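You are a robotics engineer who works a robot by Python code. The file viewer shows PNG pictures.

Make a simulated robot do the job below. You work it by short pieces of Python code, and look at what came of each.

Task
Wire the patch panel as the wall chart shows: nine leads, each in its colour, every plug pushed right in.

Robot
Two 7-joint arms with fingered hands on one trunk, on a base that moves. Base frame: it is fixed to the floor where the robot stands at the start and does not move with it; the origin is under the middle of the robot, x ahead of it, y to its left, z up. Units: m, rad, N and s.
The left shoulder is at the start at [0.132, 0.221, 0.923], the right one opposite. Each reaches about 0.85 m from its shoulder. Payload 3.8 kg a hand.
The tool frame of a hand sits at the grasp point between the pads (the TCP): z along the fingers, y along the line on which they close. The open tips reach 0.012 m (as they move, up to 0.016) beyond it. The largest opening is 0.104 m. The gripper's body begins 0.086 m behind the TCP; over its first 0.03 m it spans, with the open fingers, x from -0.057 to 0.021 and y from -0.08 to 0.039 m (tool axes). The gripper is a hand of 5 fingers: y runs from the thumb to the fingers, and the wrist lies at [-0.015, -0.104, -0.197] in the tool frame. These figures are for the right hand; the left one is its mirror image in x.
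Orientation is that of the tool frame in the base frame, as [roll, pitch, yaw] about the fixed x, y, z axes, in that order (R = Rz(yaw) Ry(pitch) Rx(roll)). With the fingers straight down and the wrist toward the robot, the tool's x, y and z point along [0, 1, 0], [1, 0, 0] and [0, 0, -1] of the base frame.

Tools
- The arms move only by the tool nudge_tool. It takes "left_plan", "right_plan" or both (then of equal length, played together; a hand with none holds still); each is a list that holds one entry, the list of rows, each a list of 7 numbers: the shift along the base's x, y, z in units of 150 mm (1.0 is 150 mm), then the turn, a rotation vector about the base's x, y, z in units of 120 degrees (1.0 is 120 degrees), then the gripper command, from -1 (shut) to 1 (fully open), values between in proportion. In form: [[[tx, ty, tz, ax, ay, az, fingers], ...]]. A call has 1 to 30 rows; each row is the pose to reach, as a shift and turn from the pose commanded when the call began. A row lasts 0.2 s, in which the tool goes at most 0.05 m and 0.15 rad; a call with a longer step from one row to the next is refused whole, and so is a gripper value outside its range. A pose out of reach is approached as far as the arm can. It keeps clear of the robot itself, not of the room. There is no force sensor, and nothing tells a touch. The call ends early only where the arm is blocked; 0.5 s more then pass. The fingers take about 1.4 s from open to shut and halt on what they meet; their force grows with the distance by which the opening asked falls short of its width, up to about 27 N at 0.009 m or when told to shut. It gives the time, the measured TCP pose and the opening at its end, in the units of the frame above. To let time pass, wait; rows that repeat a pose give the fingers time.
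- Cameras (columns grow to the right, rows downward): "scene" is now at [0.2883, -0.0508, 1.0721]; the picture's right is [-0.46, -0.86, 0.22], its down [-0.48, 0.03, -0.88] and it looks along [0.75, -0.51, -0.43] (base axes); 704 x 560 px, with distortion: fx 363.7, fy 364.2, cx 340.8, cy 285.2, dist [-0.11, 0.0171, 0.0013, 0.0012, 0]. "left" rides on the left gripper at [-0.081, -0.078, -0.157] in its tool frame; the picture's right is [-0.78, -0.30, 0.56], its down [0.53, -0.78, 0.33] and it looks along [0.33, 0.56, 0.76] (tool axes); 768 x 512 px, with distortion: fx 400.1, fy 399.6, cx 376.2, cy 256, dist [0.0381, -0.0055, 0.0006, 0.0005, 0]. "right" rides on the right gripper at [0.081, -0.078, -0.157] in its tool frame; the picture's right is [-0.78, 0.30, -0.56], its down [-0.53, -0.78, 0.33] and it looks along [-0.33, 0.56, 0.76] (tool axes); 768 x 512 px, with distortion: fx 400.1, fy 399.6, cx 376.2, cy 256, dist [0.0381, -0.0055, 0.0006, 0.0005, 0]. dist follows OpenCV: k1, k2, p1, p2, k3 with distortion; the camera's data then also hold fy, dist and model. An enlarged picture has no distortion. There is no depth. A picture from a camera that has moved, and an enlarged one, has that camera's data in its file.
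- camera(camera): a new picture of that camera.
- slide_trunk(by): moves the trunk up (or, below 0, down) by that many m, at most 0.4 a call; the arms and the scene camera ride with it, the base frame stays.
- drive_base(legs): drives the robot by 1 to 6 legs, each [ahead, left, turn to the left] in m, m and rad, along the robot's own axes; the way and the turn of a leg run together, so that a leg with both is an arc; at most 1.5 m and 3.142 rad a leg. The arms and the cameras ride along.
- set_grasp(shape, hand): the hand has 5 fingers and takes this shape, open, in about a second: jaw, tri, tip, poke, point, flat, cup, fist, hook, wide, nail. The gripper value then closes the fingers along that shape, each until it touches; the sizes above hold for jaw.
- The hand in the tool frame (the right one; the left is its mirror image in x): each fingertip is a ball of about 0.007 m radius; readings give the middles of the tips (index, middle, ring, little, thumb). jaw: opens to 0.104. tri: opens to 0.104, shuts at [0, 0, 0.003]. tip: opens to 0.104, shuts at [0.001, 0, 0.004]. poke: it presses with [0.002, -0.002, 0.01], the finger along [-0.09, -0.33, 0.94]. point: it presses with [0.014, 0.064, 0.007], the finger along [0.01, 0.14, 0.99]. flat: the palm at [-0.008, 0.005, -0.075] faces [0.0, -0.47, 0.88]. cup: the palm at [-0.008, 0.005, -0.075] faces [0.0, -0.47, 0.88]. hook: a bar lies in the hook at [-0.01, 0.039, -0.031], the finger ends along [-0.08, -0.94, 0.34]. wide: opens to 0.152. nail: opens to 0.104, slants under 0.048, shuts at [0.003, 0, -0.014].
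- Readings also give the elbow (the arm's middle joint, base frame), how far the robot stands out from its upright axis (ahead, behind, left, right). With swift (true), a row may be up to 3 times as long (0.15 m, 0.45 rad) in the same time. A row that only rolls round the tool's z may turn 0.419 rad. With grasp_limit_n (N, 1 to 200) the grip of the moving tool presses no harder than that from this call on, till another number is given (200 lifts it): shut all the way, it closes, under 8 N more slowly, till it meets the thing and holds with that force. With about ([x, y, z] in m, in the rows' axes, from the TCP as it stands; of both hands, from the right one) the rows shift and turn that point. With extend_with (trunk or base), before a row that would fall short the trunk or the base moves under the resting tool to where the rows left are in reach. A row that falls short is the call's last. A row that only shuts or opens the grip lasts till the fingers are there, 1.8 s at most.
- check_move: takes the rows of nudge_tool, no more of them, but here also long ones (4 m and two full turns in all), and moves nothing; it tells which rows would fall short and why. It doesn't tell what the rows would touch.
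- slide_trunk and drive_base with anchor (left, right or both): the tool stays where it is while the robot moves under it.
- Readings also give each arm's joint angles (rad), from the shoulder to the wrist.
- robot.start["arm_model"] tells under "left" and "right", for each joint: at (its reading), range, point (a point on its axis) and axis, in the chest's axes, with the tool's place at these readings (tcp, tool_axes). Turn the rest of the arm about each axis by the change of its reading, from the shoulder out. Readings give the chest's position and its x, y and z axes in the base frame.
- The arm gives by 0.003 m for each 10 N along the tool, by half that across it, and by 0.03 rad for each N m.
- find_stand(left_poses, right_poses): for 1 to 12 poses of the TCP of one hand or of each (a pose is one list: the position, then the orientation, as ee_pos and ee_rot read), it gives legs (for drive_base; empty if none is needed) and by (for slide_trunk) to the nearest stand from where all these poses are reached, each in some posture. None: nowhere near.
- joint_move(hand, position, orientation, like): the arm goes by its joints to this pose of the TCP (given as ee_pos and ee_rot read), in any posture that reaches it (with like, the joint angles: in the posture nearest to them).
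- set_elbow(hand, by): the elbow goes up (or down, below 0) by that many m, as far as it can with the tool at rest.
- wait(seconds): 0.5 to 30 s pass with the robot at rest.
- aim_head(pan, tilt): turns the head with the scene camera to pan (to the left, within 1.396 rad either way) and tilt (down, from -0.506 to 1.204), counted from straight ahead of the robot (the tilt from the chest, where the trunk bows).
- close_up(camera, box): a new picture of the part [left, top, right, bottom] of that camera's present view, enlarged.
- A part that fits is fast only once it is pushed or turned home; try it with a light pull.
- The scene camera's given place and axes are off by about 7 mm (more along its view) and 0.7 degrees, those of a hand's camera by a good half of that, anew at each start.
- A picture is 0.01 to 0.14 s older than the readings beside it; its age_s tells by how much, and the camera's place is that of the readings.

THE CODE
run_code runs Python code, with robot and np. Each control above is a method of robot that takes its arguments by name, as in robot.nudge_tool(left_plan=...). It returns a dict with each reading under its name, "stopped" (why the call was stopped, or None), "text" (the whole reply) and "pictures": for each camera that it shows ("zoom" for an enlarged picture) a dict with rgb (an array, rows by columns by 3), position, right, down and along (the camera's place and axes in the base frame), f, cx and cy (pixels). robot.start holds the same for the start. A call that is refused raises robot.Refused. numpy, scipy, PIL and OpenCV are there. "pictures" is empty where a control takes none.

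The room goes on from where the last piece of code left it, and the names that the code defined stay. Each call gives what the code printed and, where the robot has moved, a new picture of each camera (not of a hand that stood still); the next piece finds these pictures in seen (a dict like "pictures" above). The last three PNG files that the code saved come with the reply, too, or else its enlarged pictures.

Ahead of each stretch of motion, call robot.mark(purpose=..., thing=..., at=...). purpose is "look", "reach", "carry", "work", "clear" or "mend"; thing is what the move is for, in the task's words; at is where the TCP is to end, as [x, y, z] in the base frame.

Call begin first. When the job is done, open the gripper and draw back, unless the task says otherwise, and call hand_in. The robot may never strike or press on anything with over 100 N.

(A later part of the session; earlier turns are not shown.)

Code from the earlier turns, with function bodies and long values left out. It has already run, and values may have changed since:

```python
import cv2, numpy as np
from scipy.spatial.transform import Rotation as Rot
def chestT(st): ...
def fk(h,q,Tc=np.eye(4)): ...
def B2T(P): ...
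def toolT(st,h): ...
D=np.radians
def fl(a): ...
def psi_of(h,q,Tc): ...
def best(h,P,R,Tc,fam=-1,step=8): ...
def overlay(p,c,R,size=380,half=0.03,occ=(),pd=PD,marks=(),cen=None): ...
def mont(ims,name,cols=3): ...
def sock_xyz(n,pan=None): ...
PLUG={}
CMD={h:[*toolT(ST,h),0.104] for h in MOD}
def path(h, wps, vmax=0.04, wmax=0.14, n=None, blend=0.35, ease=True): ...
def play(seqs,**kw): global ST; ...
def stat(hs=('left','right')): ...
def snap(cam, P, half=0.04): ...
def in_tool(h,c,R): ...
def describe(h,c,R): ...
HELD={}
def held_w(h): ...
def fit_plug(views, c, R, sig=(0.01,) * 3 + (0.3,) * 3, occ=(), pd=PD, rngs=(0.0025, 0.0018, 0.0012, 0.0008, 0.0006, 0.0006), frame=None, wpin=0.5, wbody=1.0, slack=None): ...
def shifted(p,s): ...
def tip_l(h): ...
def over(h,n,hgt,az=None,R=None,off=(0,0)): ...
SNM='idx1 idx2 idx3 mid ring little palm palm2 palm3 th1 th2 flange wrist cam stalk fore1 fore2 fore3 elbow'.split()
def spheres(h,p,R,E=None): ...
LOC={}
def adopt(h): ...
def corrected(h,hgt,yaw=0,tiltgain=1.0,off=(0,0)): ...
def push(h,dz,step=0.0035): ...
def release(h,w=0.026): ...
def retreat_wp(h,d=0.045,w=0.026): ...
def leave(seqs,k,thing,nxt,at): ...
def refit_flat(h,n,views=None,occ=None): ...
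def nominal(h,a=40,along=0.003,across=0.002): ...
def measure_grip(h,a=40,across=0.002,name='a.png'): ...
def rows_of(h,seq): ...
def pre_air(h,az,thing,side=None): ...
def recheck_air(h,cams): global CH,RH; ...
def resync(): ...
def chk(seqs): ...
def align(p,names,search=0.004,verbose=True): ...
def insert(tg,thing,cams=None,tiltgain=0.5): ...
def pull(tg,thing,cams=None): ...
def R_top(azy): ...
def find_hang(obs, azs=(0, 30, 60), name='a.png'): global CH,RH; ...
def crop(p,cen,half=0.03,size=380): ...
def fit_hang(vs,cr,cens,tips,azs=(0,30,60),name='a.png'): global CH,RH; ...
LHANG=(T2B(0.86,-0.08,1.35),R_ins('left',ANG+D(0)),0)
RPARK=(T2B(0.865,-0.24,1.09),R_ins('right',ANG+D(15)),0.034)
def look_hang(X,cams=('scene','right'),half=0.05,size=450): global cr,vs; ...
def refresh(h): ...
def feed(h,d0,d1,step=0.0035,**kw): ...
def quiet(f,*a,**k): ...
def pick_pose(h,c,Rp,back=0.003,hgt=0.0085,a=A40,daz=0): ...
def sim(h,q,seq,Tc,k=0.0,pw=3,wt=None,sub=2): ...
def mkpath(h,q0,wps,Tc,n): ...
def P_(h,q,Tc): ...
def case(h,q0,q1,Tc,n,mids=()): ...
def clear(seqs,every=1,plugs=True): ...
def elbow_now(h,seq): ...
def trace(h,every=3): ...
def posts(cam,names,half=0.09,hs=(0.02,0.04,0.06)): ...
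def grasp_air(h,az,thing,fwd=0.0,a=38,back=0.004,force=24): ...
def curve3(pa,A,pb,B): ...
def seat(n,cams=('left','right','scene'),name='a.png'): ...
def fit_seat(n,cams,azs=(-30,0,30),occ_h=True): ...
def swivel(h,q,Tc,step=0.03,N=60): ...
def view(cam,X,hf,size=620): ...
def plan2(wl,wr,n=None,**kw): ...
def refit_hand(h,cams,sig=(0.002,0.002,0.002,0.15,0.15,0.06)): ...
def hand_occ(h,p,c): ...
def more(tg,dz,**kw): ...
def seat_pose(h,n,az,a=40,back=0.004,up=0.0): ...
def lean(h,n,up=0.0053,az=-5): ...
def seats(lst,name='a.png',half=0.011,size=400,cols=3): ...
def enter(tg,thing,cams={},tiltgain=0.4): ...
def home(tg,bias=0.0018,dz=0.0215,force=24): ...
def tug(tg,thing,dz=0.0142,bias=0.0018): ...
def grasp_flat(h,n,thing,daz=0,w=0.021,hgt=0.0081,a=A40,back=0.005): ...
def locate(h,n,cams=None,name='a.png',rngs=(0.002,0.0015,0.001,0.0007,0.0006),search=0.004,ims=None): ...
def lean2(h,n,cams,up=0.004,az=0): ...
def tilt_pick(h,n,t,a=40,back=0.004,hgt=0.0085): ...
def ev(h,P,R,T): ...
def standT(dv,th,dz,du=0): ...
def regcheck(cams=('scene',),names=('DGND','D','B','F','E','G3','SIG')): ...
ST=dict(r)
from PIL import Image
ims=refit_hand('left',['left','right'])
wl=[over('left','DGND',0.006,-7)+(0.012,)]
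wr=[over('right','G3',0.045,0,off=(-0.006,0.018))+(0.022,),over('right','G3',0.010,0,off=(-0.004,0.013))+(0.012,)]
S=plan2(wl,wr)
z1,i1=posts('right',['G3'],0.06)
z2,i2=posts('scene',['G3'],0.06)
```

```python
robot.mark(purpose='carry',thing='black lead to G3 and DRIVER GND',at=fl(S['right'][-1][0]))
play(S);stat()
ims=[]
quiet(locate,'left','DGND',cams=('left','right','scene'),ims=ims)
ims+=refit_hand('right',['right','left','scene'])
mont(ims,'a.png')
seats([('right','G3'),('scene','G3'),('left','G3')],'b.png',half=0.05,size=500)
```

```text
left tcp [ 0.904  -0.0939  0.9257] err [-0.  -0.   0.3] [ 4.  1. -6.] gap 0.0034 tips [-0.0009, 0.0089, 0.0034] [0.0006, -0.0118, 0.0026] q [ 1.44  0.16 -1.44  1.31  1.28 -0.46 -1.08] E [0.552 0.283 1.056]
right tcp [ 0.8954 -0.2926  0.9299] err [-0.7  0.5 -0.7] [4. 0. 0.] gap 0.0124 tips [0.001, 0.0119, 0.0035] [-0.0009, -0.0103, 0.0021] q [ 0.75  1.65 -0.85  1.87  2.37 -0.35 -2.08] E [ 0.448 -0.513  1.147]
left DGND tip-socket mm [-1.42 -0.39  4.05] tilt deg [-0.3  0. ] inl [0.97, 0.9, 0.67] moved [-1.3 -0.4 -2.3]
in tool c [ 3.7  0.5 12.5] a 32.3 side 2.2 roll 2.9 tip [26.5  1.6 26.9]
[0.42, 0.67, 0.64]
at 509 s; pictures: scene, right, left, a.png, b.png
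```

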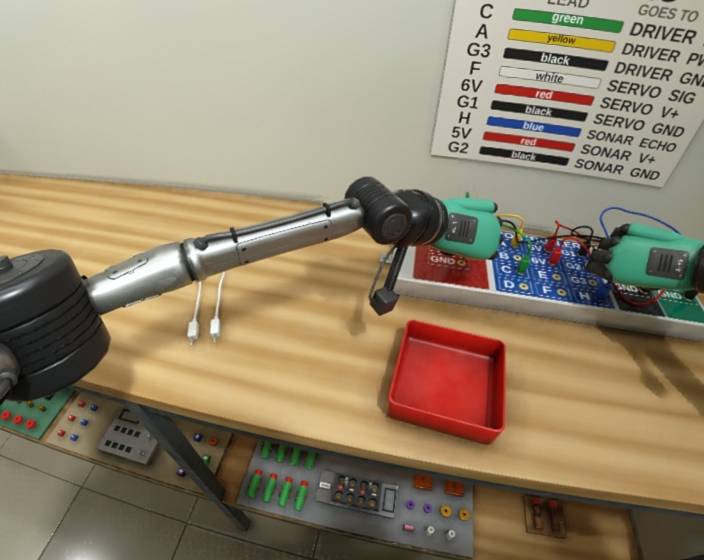

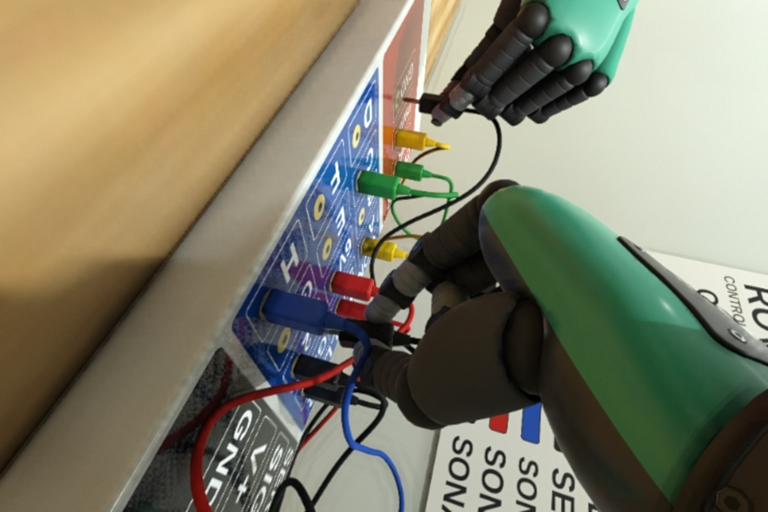

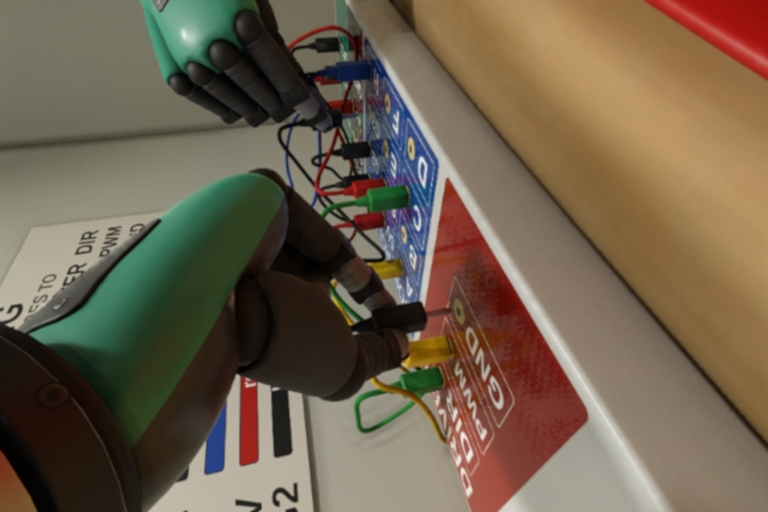

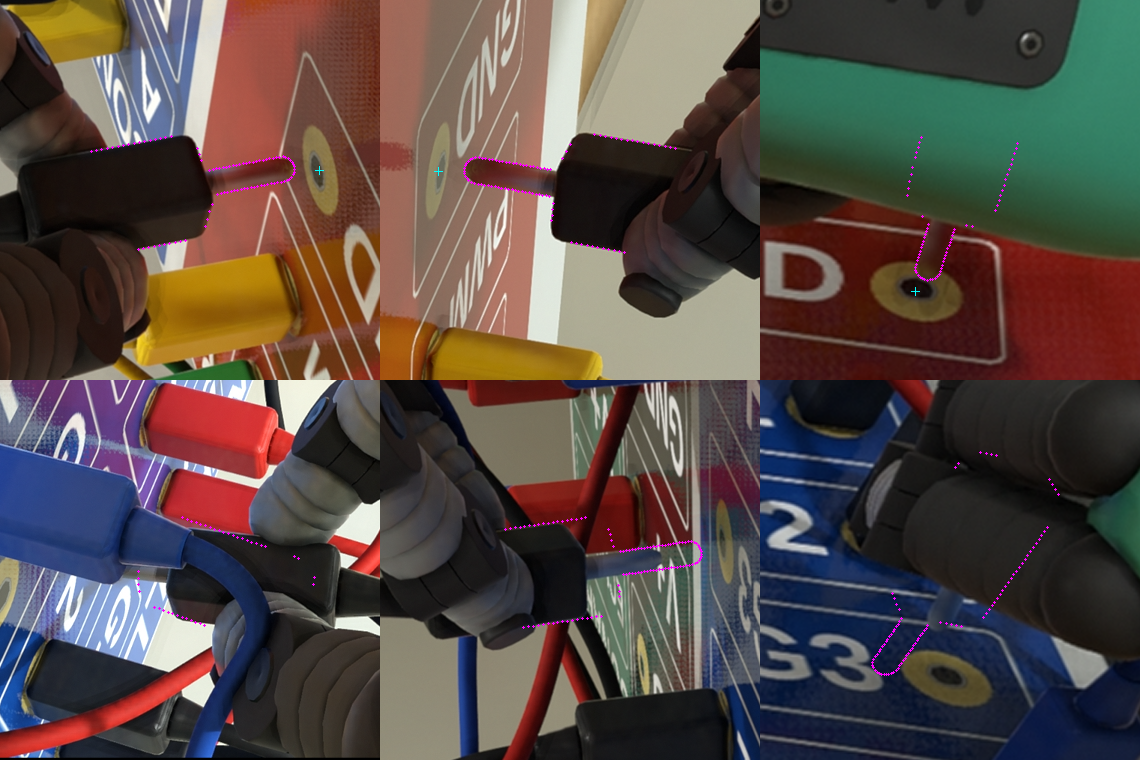

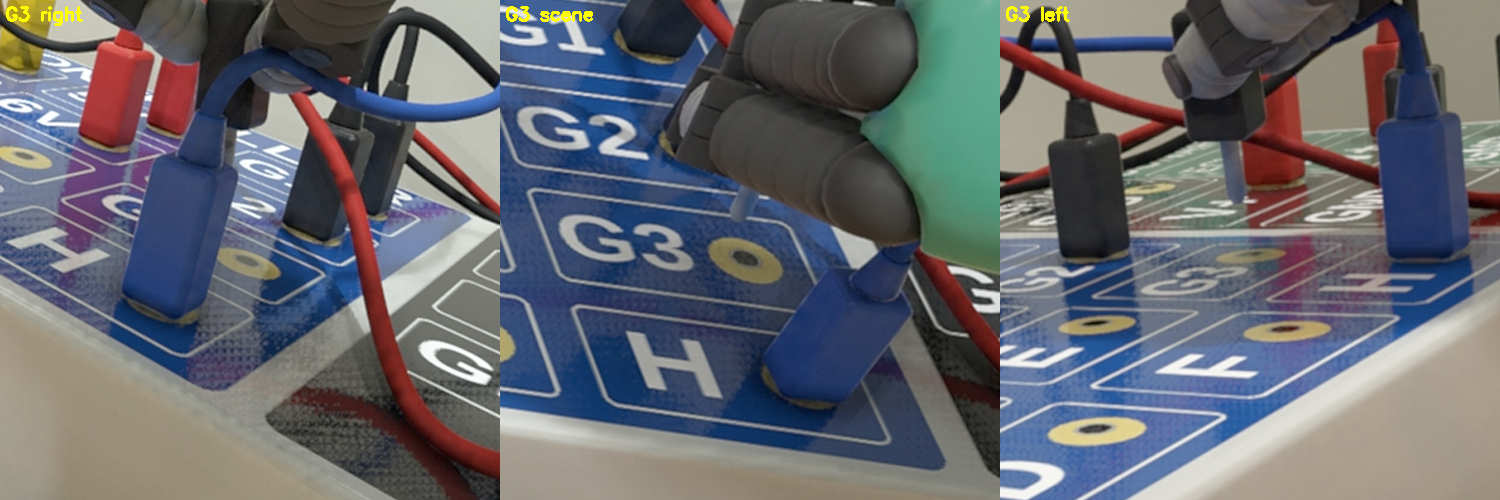

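```python
def refit_multi(h,cams,ts=(0,-0.002,-0.004,-0.006,0.002),das=(0,6,-6),name='a.png'):
    c0,R0_=held_w(h);vv=[];Rt=toolT(ST,h)[1]
    for cam in cams:
        z=snap(cam,c0,0.03);z['occ']=hand_occ(h,z,c0);vv.append(z)
    out=[]
    for t in ts:
        for da in das:
            Q=Rot.from_rotvec(Rt[:,1]*D(da)).as_matrix()
            c,R,inl=fit_plug(vv,c0+t*R0_[:,2],Q@R0_,(0.002,0.002,0.002,0.15,0.15,0.06),rngs=(0.003,0.002,0.0012,0.0008,0.0006),wpin=0.7,slack=[0]+[0.002]*(len(vv)-1))
            out.append((sum(inl),c,R,inl,dict(fit_plug.shift)))
    _,c,R,inl,sh=max(out,key=lambda o:o[0]);describe(h,c,R);print(inl);HELD[h]=in_tool(h,c,R)
    mont([overlay(shifted(v,sh.get(i,(0,0))),c,R,occ=v['occ']) for i,v in enumerate(vv)],name)
refit_multi('right',['right','left','scene'])
print(tip_l('right'),B2T(held_w('right')[0]+0.027*held_w('right')[1][:,2]-sock_xyz('G3')))
mont([view('right',toolT(ST,'right')[0],0.04),view('left',toolT(ST,'right')[0],0.04)],'b.png')
```

```text
in tool c [0.5 1.8 9.5] a 38.0 side -8.8 roll 0.7 tip [21.5 -2.4 25.9]
[0.97, 0.88, 0.62]
[ 0.0215 -0.0024  0.0259] [-0.003   0.008   0.0123]
at 509 s; pictures: a.png, b.png
```

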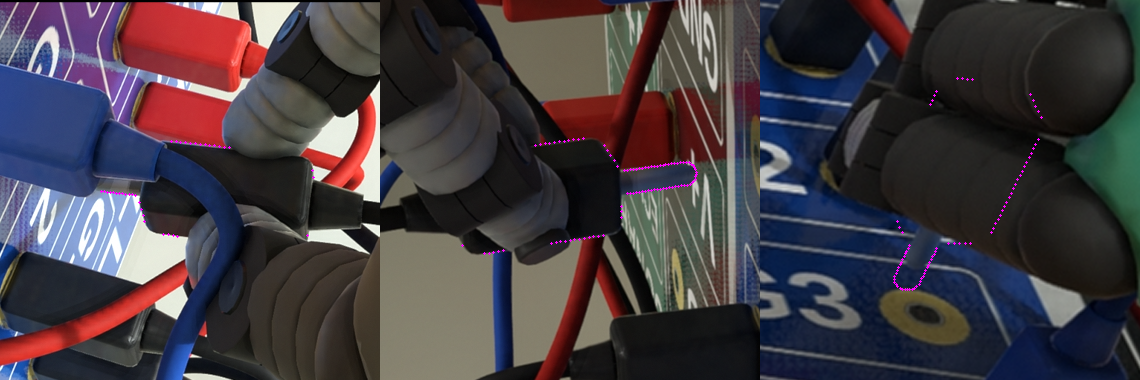

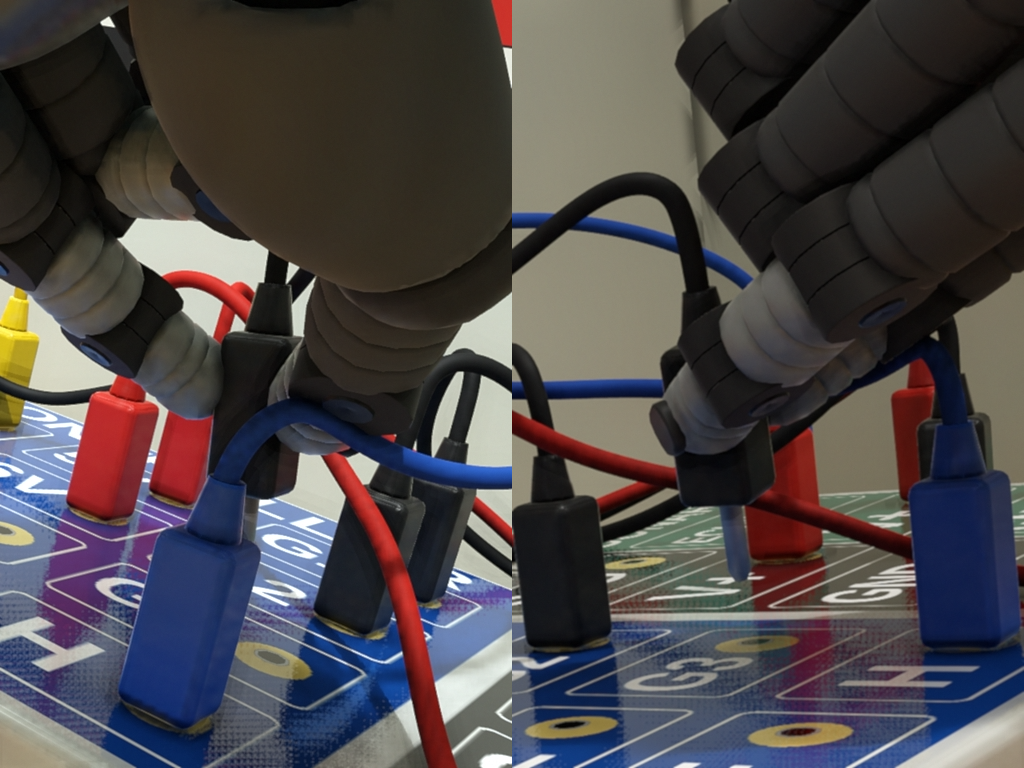

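```python
TG={'left':'DGND'};CM={'left':('left','right','scene')}
if quiet(enter,TG,'black plug in DRIVER GND',CM,tiltgain=0.5): home(TG)
```

```text
left DGND tip-socket mm [ 0.17 -0.01 -3.63] tilt deg [ 1.4 -0.1] inl [0.87, 0.98, 0.65] moved [-0.7  2.   0.7]
ENTERED
left tcp [ 0.9052 -0.0936  0.9056] err [-1.6 -1.4 11.3] [-13.  -6.  -4.] gap 0.0026 tips [-0.0009, 0.0089, 0.0034] [0.0027, -0.0112, 0.0028] q [ 1.4   0.16 -1.45  1.28  1.28 -0.4  -1.12] E [0.55  0.279 1.042]
at 512 s; pictures: scene, left, a.png, b.png
```

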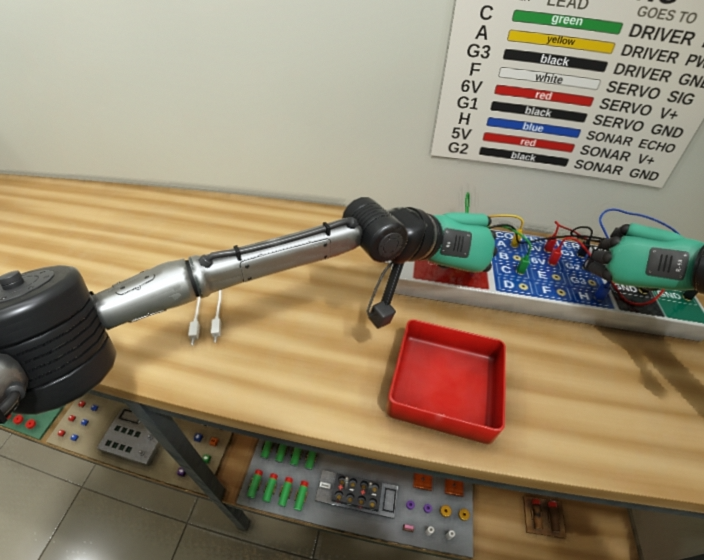

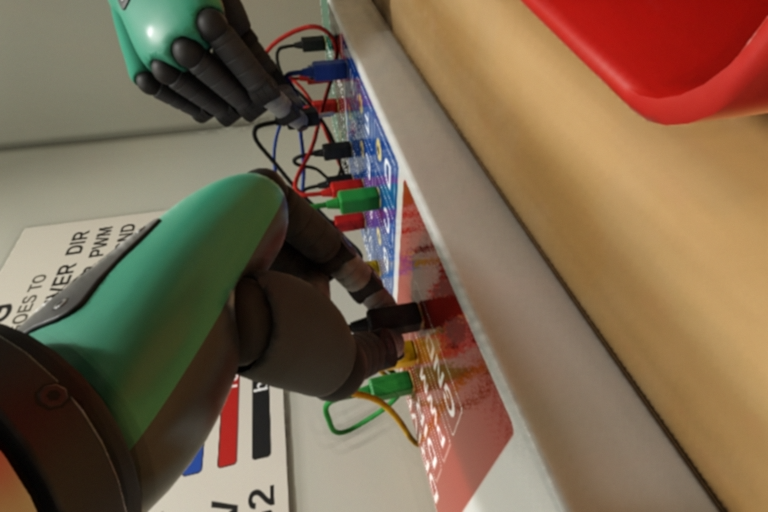

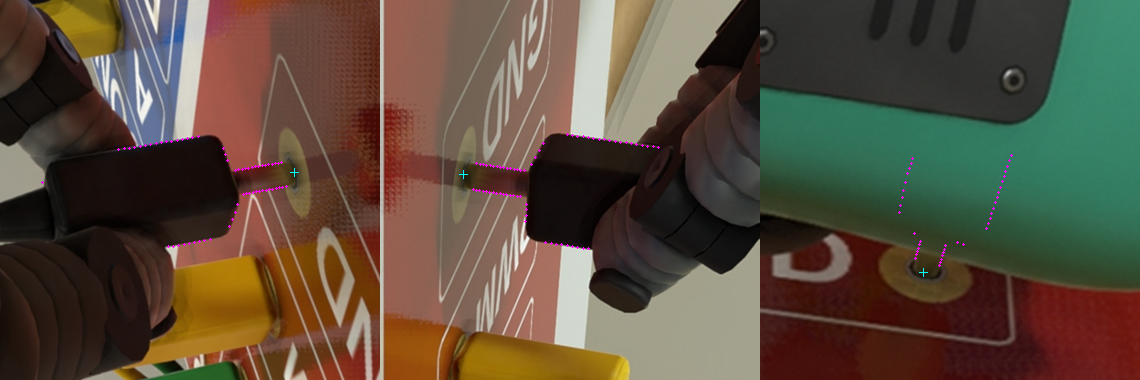

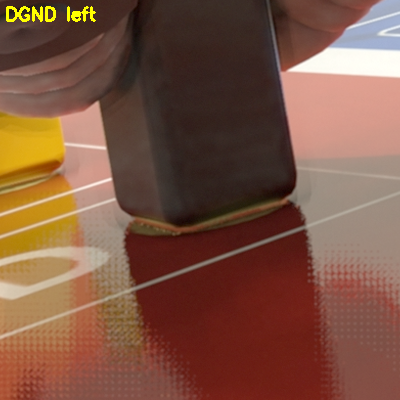

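```python
tug(TG,'black plug in DRIVER GND',dz=0.014)
```

```text
left tcp [ 0.9058 -0.0937  0.9073] err [-0.4 -0.6 -1. ] [ 2.  1. -4.] gap 0.0024 tips [-0.0009, 0.0089, 0.0034] [0.0006, -0.0111, 0.0024] q [ 1.43  0.16 -1.47  1.3   1.28 -0.42 -1.09] E [0.55  0.279 1.046]
at 513 s; pictures: scene, a.png
```

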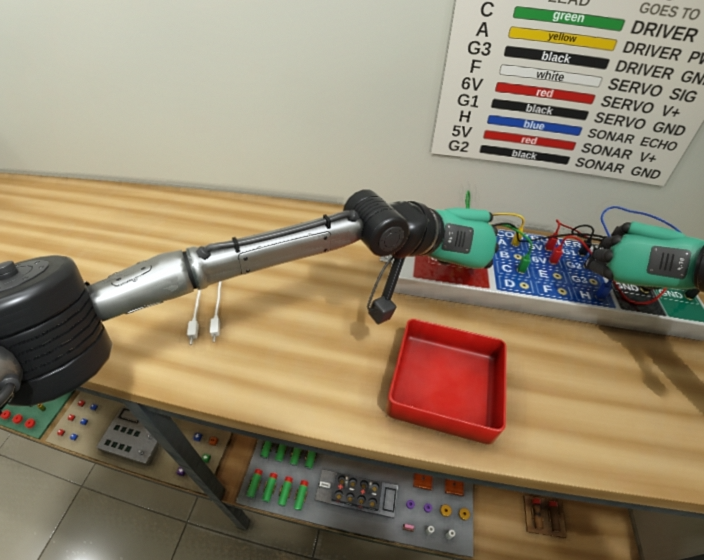

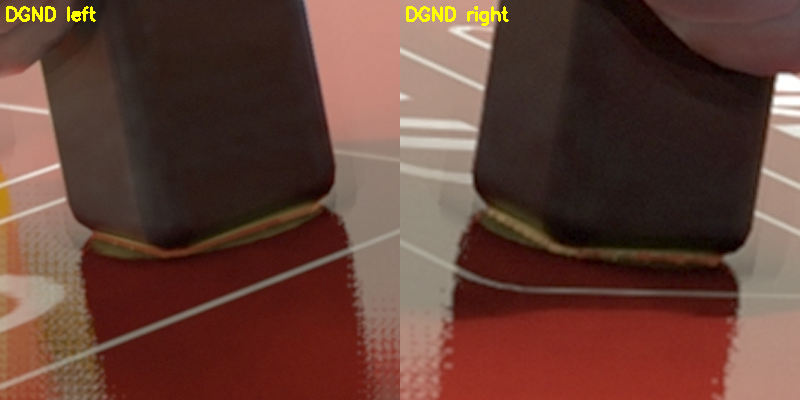

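```python
stat(['right'])
refit_multi('right',['right','left','scene'],ts=(0,-0.002,0.002),das=(0,5,-5))
c,R=held_w('right');print('tip',B2T(c+0.027*R[:,2]-sock_xyz('G3')),'tilt',np.degrees(B2T(R[:,2])[:2]))
LOC['right']=('G3',c,R,None)
w=corrected('right',0.005,tiltgain=0.75)
print(B2T(w[0]),Rot.from_matrix(w[1]@CMD['right'][1].T).as_rotvec(degrees=True))
wl=[release('left')[0],retreat_wp('left',0.05)]
Sr=path('right',[w],n=4);print(clear({'right':Sr}));trace('right',1)
```

```text
right tcp [ 0.8967 -0.2919  0.9304] err [ 0.7  0.7 -0.2] [ 3.  1. -2.] gap 0.0124 tips [0.001, 0.0119, 0.0035] [-0.0009, -0.0103, 0.0021] q [ 0.75  1.65 -0.84  1.88  2.37 -0.35 -2.08] E [ 0.448 -0.513  1.147]
in tool c [1.  1.1 8.8] a 38.7 side -8.8 roll -0.5 tip [21.8 -3.  25.4]
[0.92, 0.99, 0.65]
tip [-0.0023  0.008   0.0129] tilt [ 2.5313 -8.829 ]
[ 0.8998 -0.3047  0.923 ] [ 6.8296 -0.8994 -0.    ]
clear: [('r:margin', 0.152, 3, 5), ('r:p:H', 0.012, 0, 'th1')]
True
right [(101, [0.45, -0.51, 1.14]), (101, [0.45, -0.51, 1.14]), (102, [0.45, -0.51, 1.14]), (102, [0.45, -0.51, 1.14])] [ 0.81  1.63 -0.94  1.78  2.71 -0.42 -2.35]
at 513 s; pictures: a.png
```

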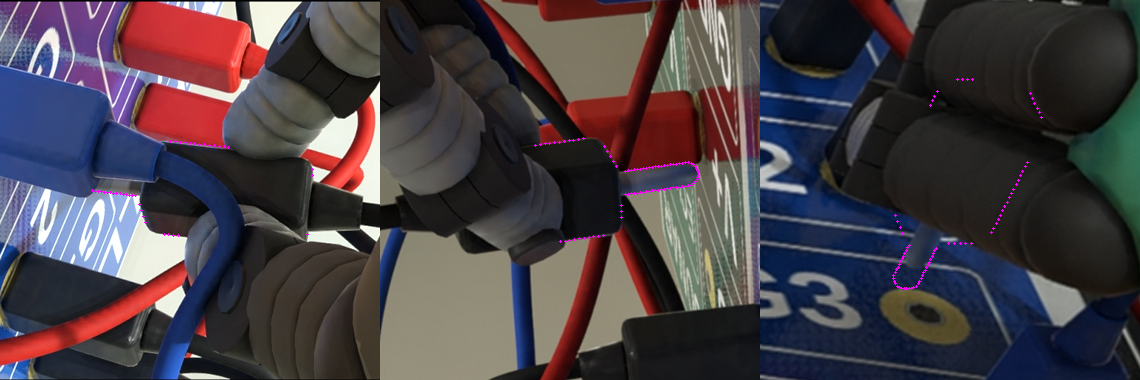

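```python
Tc=chestT(ST)
for name,ww in (('hover',w),('deep',corrected('right',-0.016,tiltgain=0.9))):
    q=sim('right',ST['right_joint angles'],path('right',[ww],n=6),Tc,0.0)[-1]
    print(name)
    for qq in swivel('right',q,Tc)[::3]:
        print(round(np.degrees(psi_of('right',qq,Tc))),np.round(B2T(fk('right',qq,Tc)[2][3]),3),np.round(qq,2))
```

```text
hover
105 [ 0.454 -0.509  1.151] [ 0.38  1.67 -0.54  1.78  2.85 -0.41 -2.45]
104 [ 0.452 -0.51   1.146] [ 0.5   1.65 -0.65  1.78  2.79 -0.41 -2.41]
103 [ 0.451 -0.51   1.142] [ 0.63  1.64 -0.77  1.78  2.75 -0.42 -2.38]
102 [ 0.45  -0.511  1.139] [ 0.76  1.63 -0.89  1.78  2.72 -0.42 -2.36]
101 [ 0.449 -0.511  1.136] [ 0.93  1.63 -1.05  1.78  2.69 -0.42 -2.33]
101 [ 0.449 -0.511  1.134] [ 1.06  1.62 -1.17  1.78  2.67 -0.43 -2.32]
100 [ 0.448 -0.511  1.132] [ 1.18  1.62 -1.3   1.78  2.65 -0.43 -2.31]
100 [ 0.448 -0.511  1.13 ] [ 1.31  1.62 -1.42  1.78  2.64 -0.43 -2.29]
99 [ 0.447 -0.511  1.129] [ 1.44  1.62 -1.55  1.78  2.62 -0.44 -2.28]
99 [ 0.447 -0.512  1.127] [ 1.57  1.62 -1.67  1.78  2.61 -0.44 -2.27]
99 [ 0.447 -0.512  1.125] [ 1.7   1.62 -1.79  1.78  2.59 -0.44 -2.26]
98 [ 0.446 -0.512  1.124] [ 1.83  1.62 -1.92  1.78  2.57 -0.44 -2.25]
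98 [ 0.446 -0.512  1.122] [ 1.96  1.62 -2.04  1.78  2.56 -0.45 -2.24]
97 [ 0.445 -0.512  1.12 ] [ 2.09  1.63 -2.17  1.78  2.54 -0.45 -2.22]
96 [ 0.445 -0.512  1.117] [ 2.22  1.63 -2.29  1.78  2.51 -0.46 -2.2 ]
95 [ 0.444 -0.512  1.114] [ 2.35  1.64 -2.41  1.78  2.49 -0.46 -2.18]
94 [ 0.443 -0.512  1.11 ] [ 2.47  1.66 -2.52  1.78  2.45 -0.47 -2.16]
deep
104 [ 0.456 -0.509  1.133] [ 0.53  1.61 -0.72  1.74  2.86 -0.42 -2.5 ]
103 [ 0.455 -0.509  1.131] [ 0.66  1.6  -0.84  1.74  2.84 -0.42 -2.49]
103 [ 0.455 -0.509  1.13 ] [ 0.83  1.6  -1.01  1.74  2.82 -0.42 -2.47]
103 [ 0.454 -0.51   1.128] [ 0.96  1.6  -1.13  1.74  2.81 -0.42 -2.46]
102 [ 0.454 -0.51   1.128] [ 1.08  1.6  -1.26  1.74  2.8  -0.42 -2.45]
102 [ 0.454 -0.51   1.127] [ 1.21  1.6  -1.38  1.74  2.79 -0.42 -2.45]
102 [ 0.453 -0.51   1.126] [ 1.34  1.6  -1.51  1.74  2.78 -0.43 -2.44]
102 [ 0.453 -0.51   1.125] [ 1.47  1.6  -1.63  1.74  2.77 -0.43 -2.43]
101 [ 0.453 -0.51   1.124] [ 1.6   1.6  -1.76  1.74  2.76 -0.43 -2.43]
101 [ 0.452 -0.51   1.123] [ 1.73  1.6  -1.89  1.74  2.75 -0.43 -2.42]
101 [ 0.452 -0.51   1.122] [ 1.85  1.6  -2.01  1.74  2.74 -0.43 -2.41]
101 [ 0.452 -0.51   1.121] [ 1.98  1.6  -2.14  1.74  2.73 -0.43 -2.41]
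100 [ 0.451 -0.51   1.12 ] [ 2.11  1.6  -2.26  1.74  2.72 -0.43 -2.4 ]
100 [ 0.451 -0.51   1.118] [ 2.24  1.61 -2.39  1.74  2.7  -0.44 -2.38]
99 [ 0.45  -0.51   1.116] [ 2.37  1.61 -2.51  1.74  2.68 -0.44 -2.37]
at 513 s; pictures: none, as the robot has not moved
```

```python
for yaw in (-12,-6,0,6,12):
    for tg_ in (0.6,1.0):
        ww=corrected('right',-0.018,yaw=yaw,tiltgain=tg_)
        q=sim('right',ST['right_joint angles'],path('right',[ww],n=8),Tc,0.04)[-1]
        print(yaw,tg_,round(np.degrees(psi_of('right',q,Tc))),np.round(B2T(fk('right',q,Tc)[2][3]),3),np.round(q,2))
```

```text
-12 0.6 104 [ 0.451 -0.51   1.14 ] [ 0.62  1.64 -0.83  1.91  2.1  -0.1  -1.69]
-12 1.0 104 [ 0.448 -0.511  1.137] [ 0.83  1.64 -1.04  1.88  2.64 -0.12 -2.19]
-6 0.6 103 [ 0.451 -0.511  1.135] [ 0.79  1.62 -0.98  1.84  2.61 -0.24 -2.25]
-6 1.0 104 [ 0.45  -0.511  1.134] [ 0.83  1.62 -1.04  1.81  2.84 -0.27 -2.43]
0 0.6 103 [ 0.454 -0.51   1.13 ] [ 0.8   1.6  -0.97  1.77  2.73 -0.39 -2.42]
0 1.0 103 [ 0.455 -0.509  1.128] [ 0.81  1.6  -0.99  1.73  2.86 -0.43 -2.5 ]
6 0.6 101 [ 0.46  -0.508  1.123] [ 0.79  1.57 -0.94  1.68  2.75 -0.54 -2.5 ]
6 1.0 101 [ 0.462 -0.507  1.12 ] [ 0.79  1.56 -0.95  1.64  2.83 -0.59 -2.53]
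12 0.6 99 [ 0.468 -0.504  1.113] [ 0.79  1.52 -0.91  1.59  2.73 -0.7  -2.54]
12 1.0 99 [ 0.471 -0.503  1.109] [ 0.79  1.5  -0.91  1.54  2.78 -0.75 -2.54]
at 513 s; pictures: none, as the robot has not moved
```

```python
for yaw in (0,4,8):
    ww=corrected('right',-0.016,yaw=yaw,tiltgain=0.75)
    print(yaw,clear({'right':path('right',[corrected('right',0.005,yaw=yaw,tiltgain=0.75),ww],n=8)[-8:]}),np.round(clear.Q['right'][-1],2))
    C,r=spheres('right',ww[0],ww[1],B2T(np.array(ST['right_elbow'])));X=B2T(sock_xyz('H'))
    for nm,c_,r_ in zip(SNM,C,r):
        d=c_-X
        if np.linalg.norm(d[:2])<0.04 and d[2]<0.07: print('   ',nm,np.round(d*1000),round(r_*1000))
```

```text
clear: [('r:margin', 0.089, 7, 5), ('r:panel', 0.014, 7, 'th1'), ('r:p:H', 0.007, 7, 'idx1')]
0 True [ 0.81  1.6  -0.99  1.76  2.77 -0.41 -2.44]
    idx1 [11. 25. 31.] 10
    idx2 [-10.  35.  46.] 11
    mid [ 7. 23. 50.] 10
    ring [14. 19. 66.] 10
    th1 [ 11. -31.  25.] 10
clear: [('r:margin', 0.081, 7, 5), ('r:panel', 0.014, 7, 'th1'), ('r:p:H', 0.005, 7, 'idx1')]
4 True [ 0.8   1.58 -0.96  1.7   2.78 -0.51 -2.49]
    idx1 [ 9. 23. 31.] 10
    idx2 [-12.  32.  46.] 11
    mid [ 6. 21. 50.] 10
    ring [12. 17. 66.] 10
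    th1 [ 13. -32.  25.] 10
clear: [('r:margin', 0.093, 7, 5), ('r:panel', 0.014, 7, 'th1'), ('r:p:H', 0.003, 7, 'idx1')]
8 True [ 0.79  1.55 -0.93  1.64  2.77 -0.61 -2.52]
    idx1 [ 8. 21. 31.] 10
    idx2 [-14.  29.  46.] 11
    mid [ 4. 19. 50.] 10
    ring [11. 16. 66.] 10
    th1 [ 15. -34.  25.] 10
at 513 s; pictures: none, as the robot has not moved
```

```python
robot.mark(purpose='clear',thing='black plug in DRIVER GND',at=fl(retreat_wp('left',0.05)[0]))
play({'left':release('left')},grasp_limit_n=20)
w=corrected('right',0.005,yaw=2,tiltgain=0.7)
S={'left':path('left',[retreat_wp('left',0.05)],n=5),'right':path('right',[w],n=5)}
if clear(S) or True:
    robot.mark(purpose='carry',thing='black plug to G3',at=fl(w[0]))
    play(S);stat()
    quiet(locate,'right','G3',cams=('right','left','scene'))
    seats([('right','G3'),('left','G3'),('right','DGND')],'b.png',half=0.035,size=500)
```

```text
clear: [('l:tray', 0.023, 0, 'cam'), ('l:p:DGND', 0.015, 0, 'idx1'), ('r:margin', 0.152, 4, 5), ('r:p:H', 0.012, 0, 'th1')]
left tcp [ 0.8657 -0.0852  0.9508] err [-0.9  0.8  0.3] [-0. -2. -1.] gap 0.0269 tips [0.0007, 0.0203, 0.0041] [-0.0004, -0.021, 0.0028] q [ 1.46  0.28 -1.42  1.55  1.1  -0.53 -0.84] E [0.54  0.312 1.057]
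right tcp [ 0.8989 -0.3038  0.9217] err [-0.4  1.2 -1.3] [-4.  3. -4.] gap 0.0124 tips [0.001, 0.0119, 0.0035] [-0.0009, -0.0103, 0.0021] q [ 0.8   1.63 -0.93  1.76  2.71 -0.46 -2.37] E [ 0.45  -0.51   1.136]
right G3 tip-socket mm [-0.71  0.23  3.7 ] tilt deg [ 0.6 -2.1] inl [0.96, 0.95, 0.68] moved [ 0.5  0.1 -0.1]
at 517 s; pictures: scene, right, left, a.png, b.png
```

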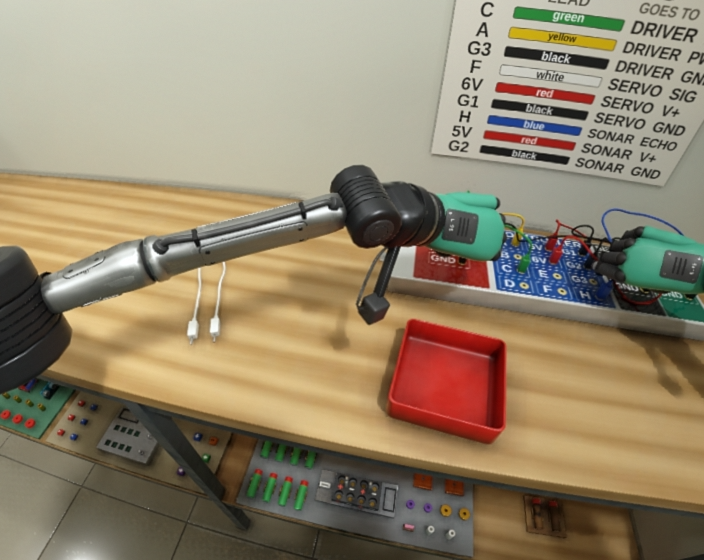

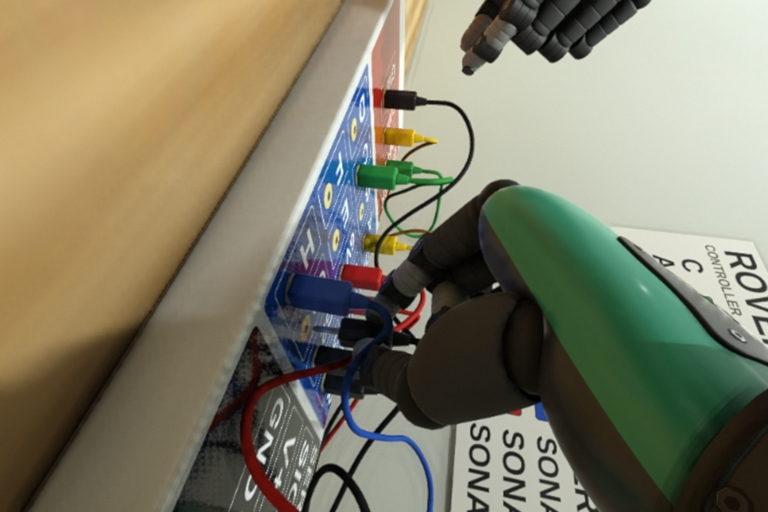

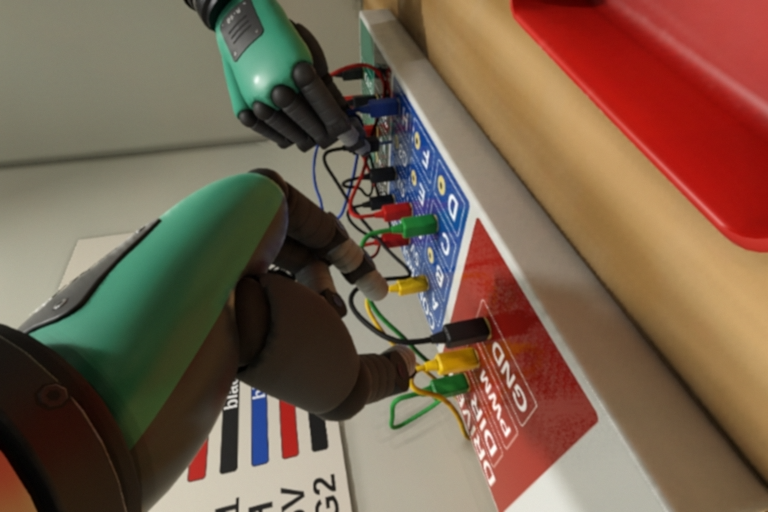

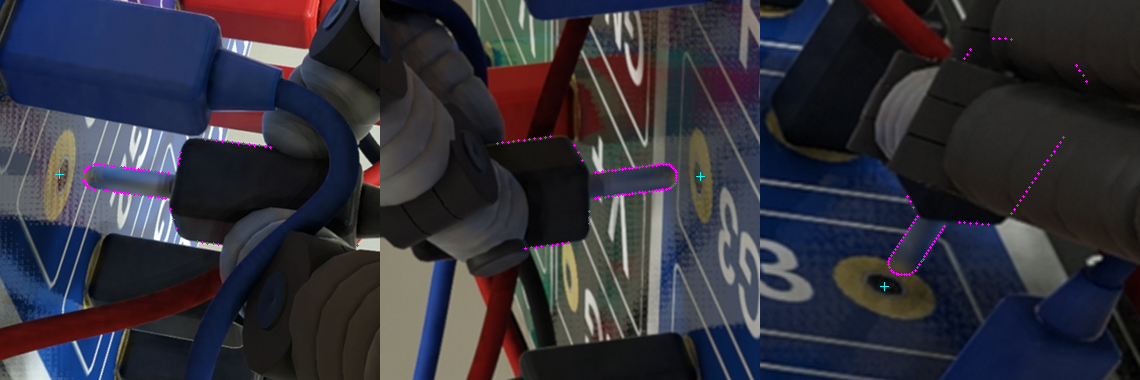

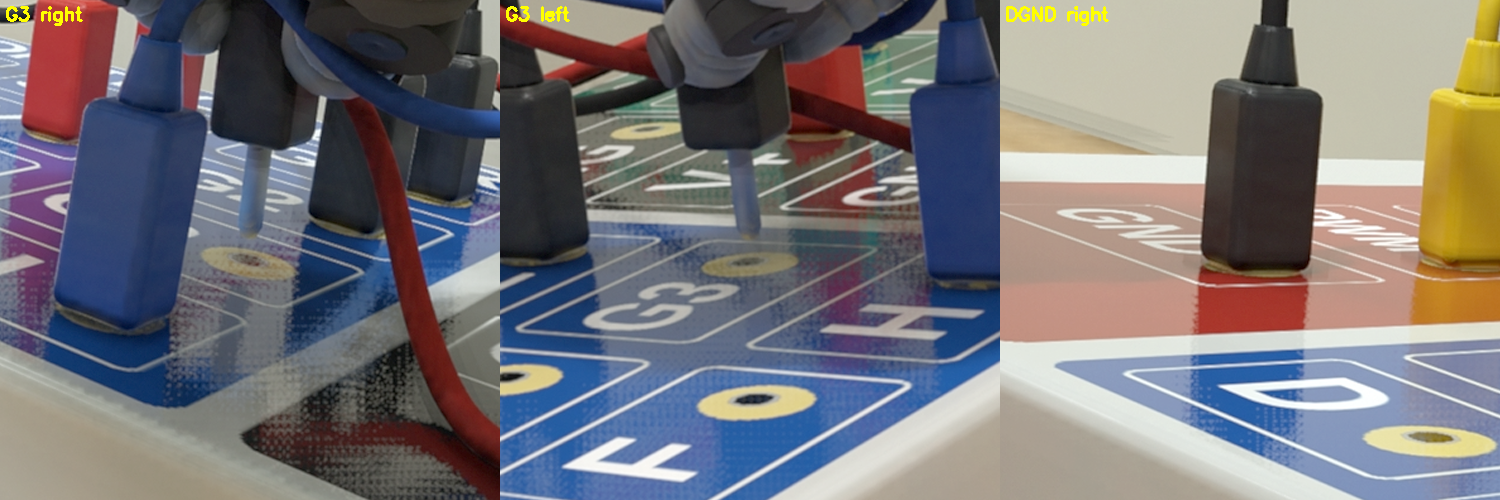

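```python
TG={'right':'G3'};CM={'right':('right','left','scene')}
if quiet(enter,TG,'black plug in G3',CM,tiltgain=0.3): home(TG)
```

```text
right G3 tip-socket mm [ 0.15  0.09 -3.32] tilt deg [-0.1 -0.7] inl [0.94, 0.93, 0.73] moved [0.3 0.5 1.1]
ENTERED
right tcp [ 0.8987 -0.3055  0.9021] err [-1.1  2.4  9.8] [  4. -12.   1.] gap 0.0102 tips [0.0013, 0.0115, 0.0038] [-0.0028, -0.0078, 0.0001] q [ 0.78  1.59 -0.96  1.72  2.83 -0.46 -2.52] E [ 0.455 -0.51   1.129]
at 519 s; pictures: scene, right, a.png, b.png
```

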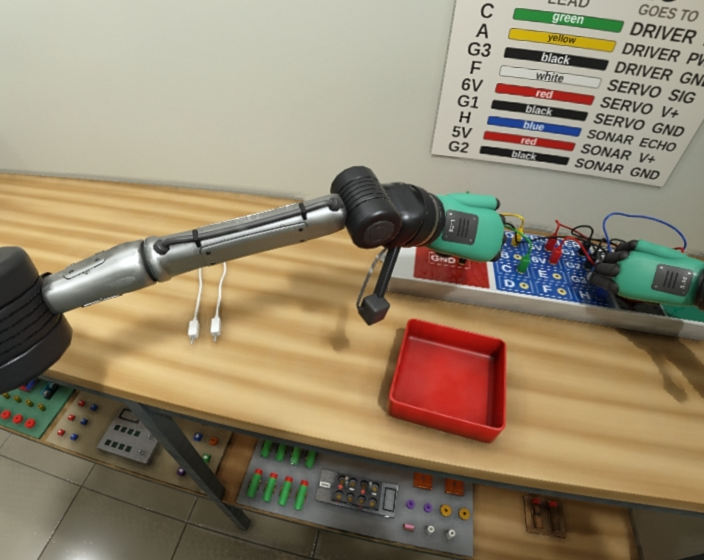

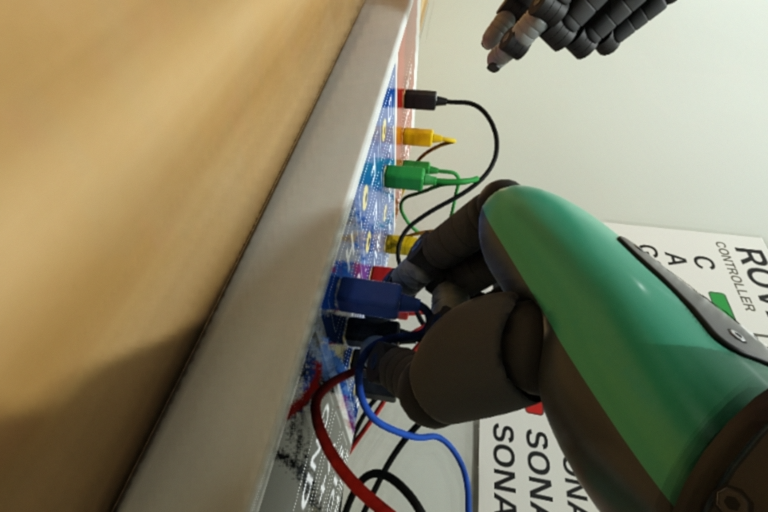

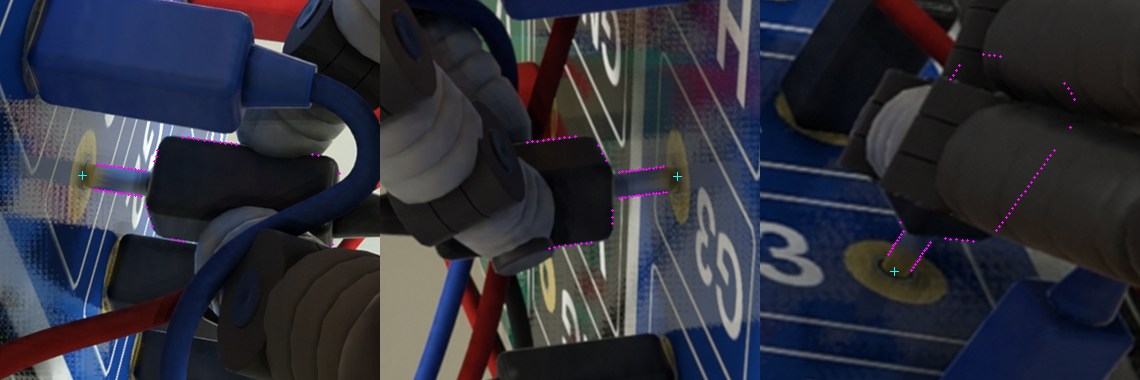

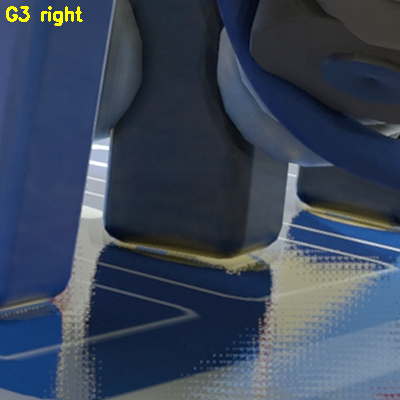

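```python
seats([('left','G3'),('right','G3'),('left','G2'),('left','H'),('right','H'),('scene','G3')],'a.png')
```

```text
at 519 s; pictures: a.png
```

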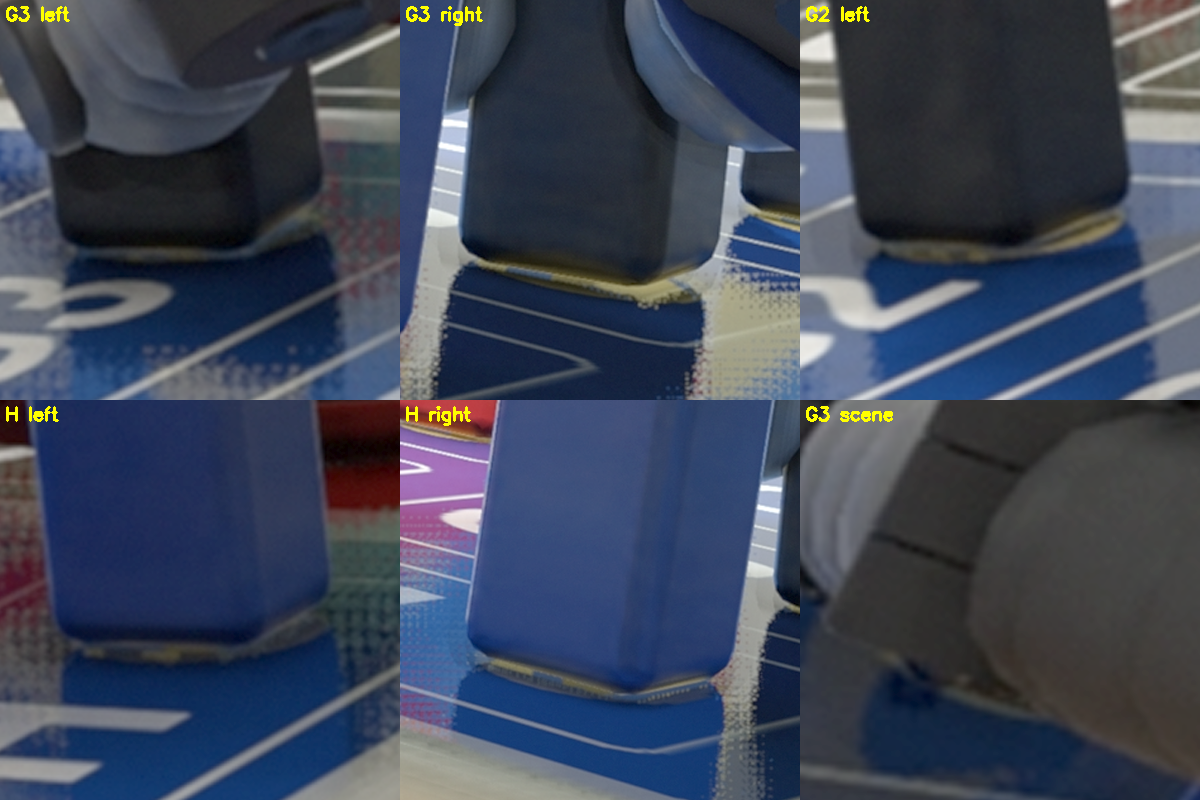

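```python
tug(TG,'black plug in G3',dz=0.0127)
```

```text
right tcp [ 0.9    -0.3061  0.9044] err [-0.5  0.2 -0.6] [ 1. -0. -3.] gap 0.0098 tips [0.0031, 0.0119, 0.0043] [-0.0015, -0.0088, 0.0024] q [ 0.79  1.6  -0.96  1.73  2.79 -0.46 -2.47] E [ 0.454 -0.508  1.127]
at 520 s; pictures: scene, a.png
```

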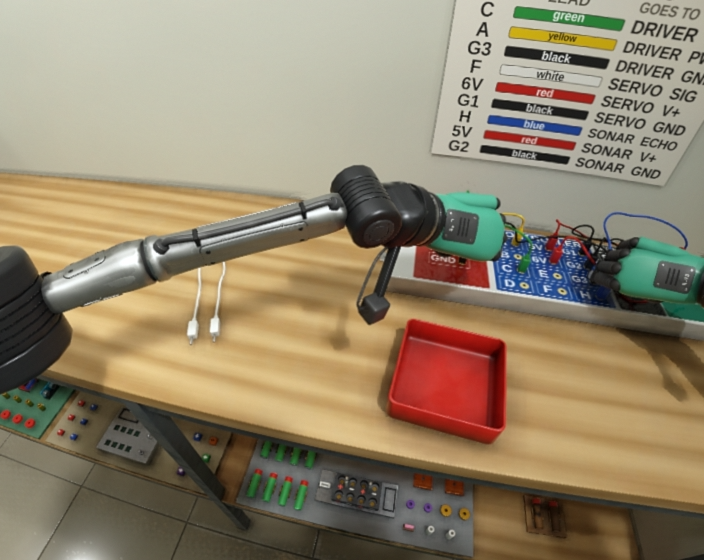

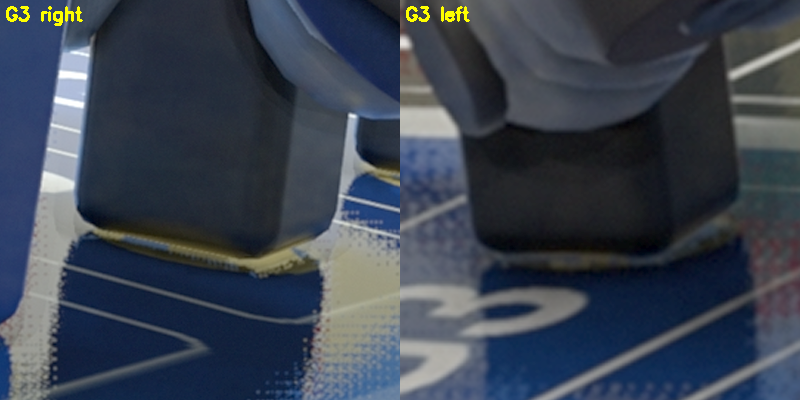

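```python
print({k:(np.round(B2T(v[0]),4)) for k,v in PLUG.items() if k[0]=='w'})
print(B2T(RPARK[0]) if isinstance(RPARK,(tuple,list)) else RPARK, LHANG)
```

```text
{'wa': array([0.7079, 0.28  , 0.8551]), 'wb': array([0.7198, 0.2504, 0.8551])}
[ 0.865 -0.24   1.09 ] (array([ 0.7568, -0.4163,  1.35  ]), array([[ 0.5895, -0.3987,  0.7025],
       [-0.2563, -0.9171, -0.3055],
       [ 0.766 ,  0.    , -0.6428]]), 0)
at 520 s; pictures: none, as the robot has not moved
```

```python
ims=[]
for n in ('wa','wb'):
    old=PLUG[n];ims+=refit_flat('left',n,views=[snap('scene',PLUG[n][0],0.035)],occ=[]);PLUG[n]=old
mont(ims,'a.png')
Tc=chestT(ST)
for n in ('wa','wb'):
    Pg,Rg=pick_pose('left',*PLUG[n]);print(n,B2T(Pg),np.round(B2T(Rg[:,2]),2),np.round(B2T(Rg[:,1]),2),ev('left',Pg,Rg,Tc),np.round(best('left',Pg,Rg,Tc)[2],2))
print(ST['left_joint angles'],ST['right_joint angles'])
```

```text
wa [0.7078 0.2793 0.8551] moved [-0.1 -0.7  0. ] az -157.9 [0.91]
wb [0.7199 0.2497 0.8551] moved [ 0.  -0.8 -0. ] az -157.9 [0.94]
wa [0.7142 0.2823 0.8592] [-0.6  -0.24 -0.77] [ 0.38 -0.93  0.  ] (64, 0.18, 0.586) [ 1.24  0.6  -0.97  0.89  1.94 -1.83 -0.87]
wb [0.7262 0.2527 0.8592] [-0.6  -0.24 -0.77] [ 0.37 -0.93  0.  ] (64, 0.22, 0.586) [ 1.25  0.54 -1.    0.88  1.95 -1.79 -0.84]
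[1.461, 0.278, -1.421, 1.55, 1.098, -0.527, -0.838] [0.789, 1.602, -0.955, 1.731, 2.794, -0.461, -2.471]
at 520 s; pictures: a.png
```

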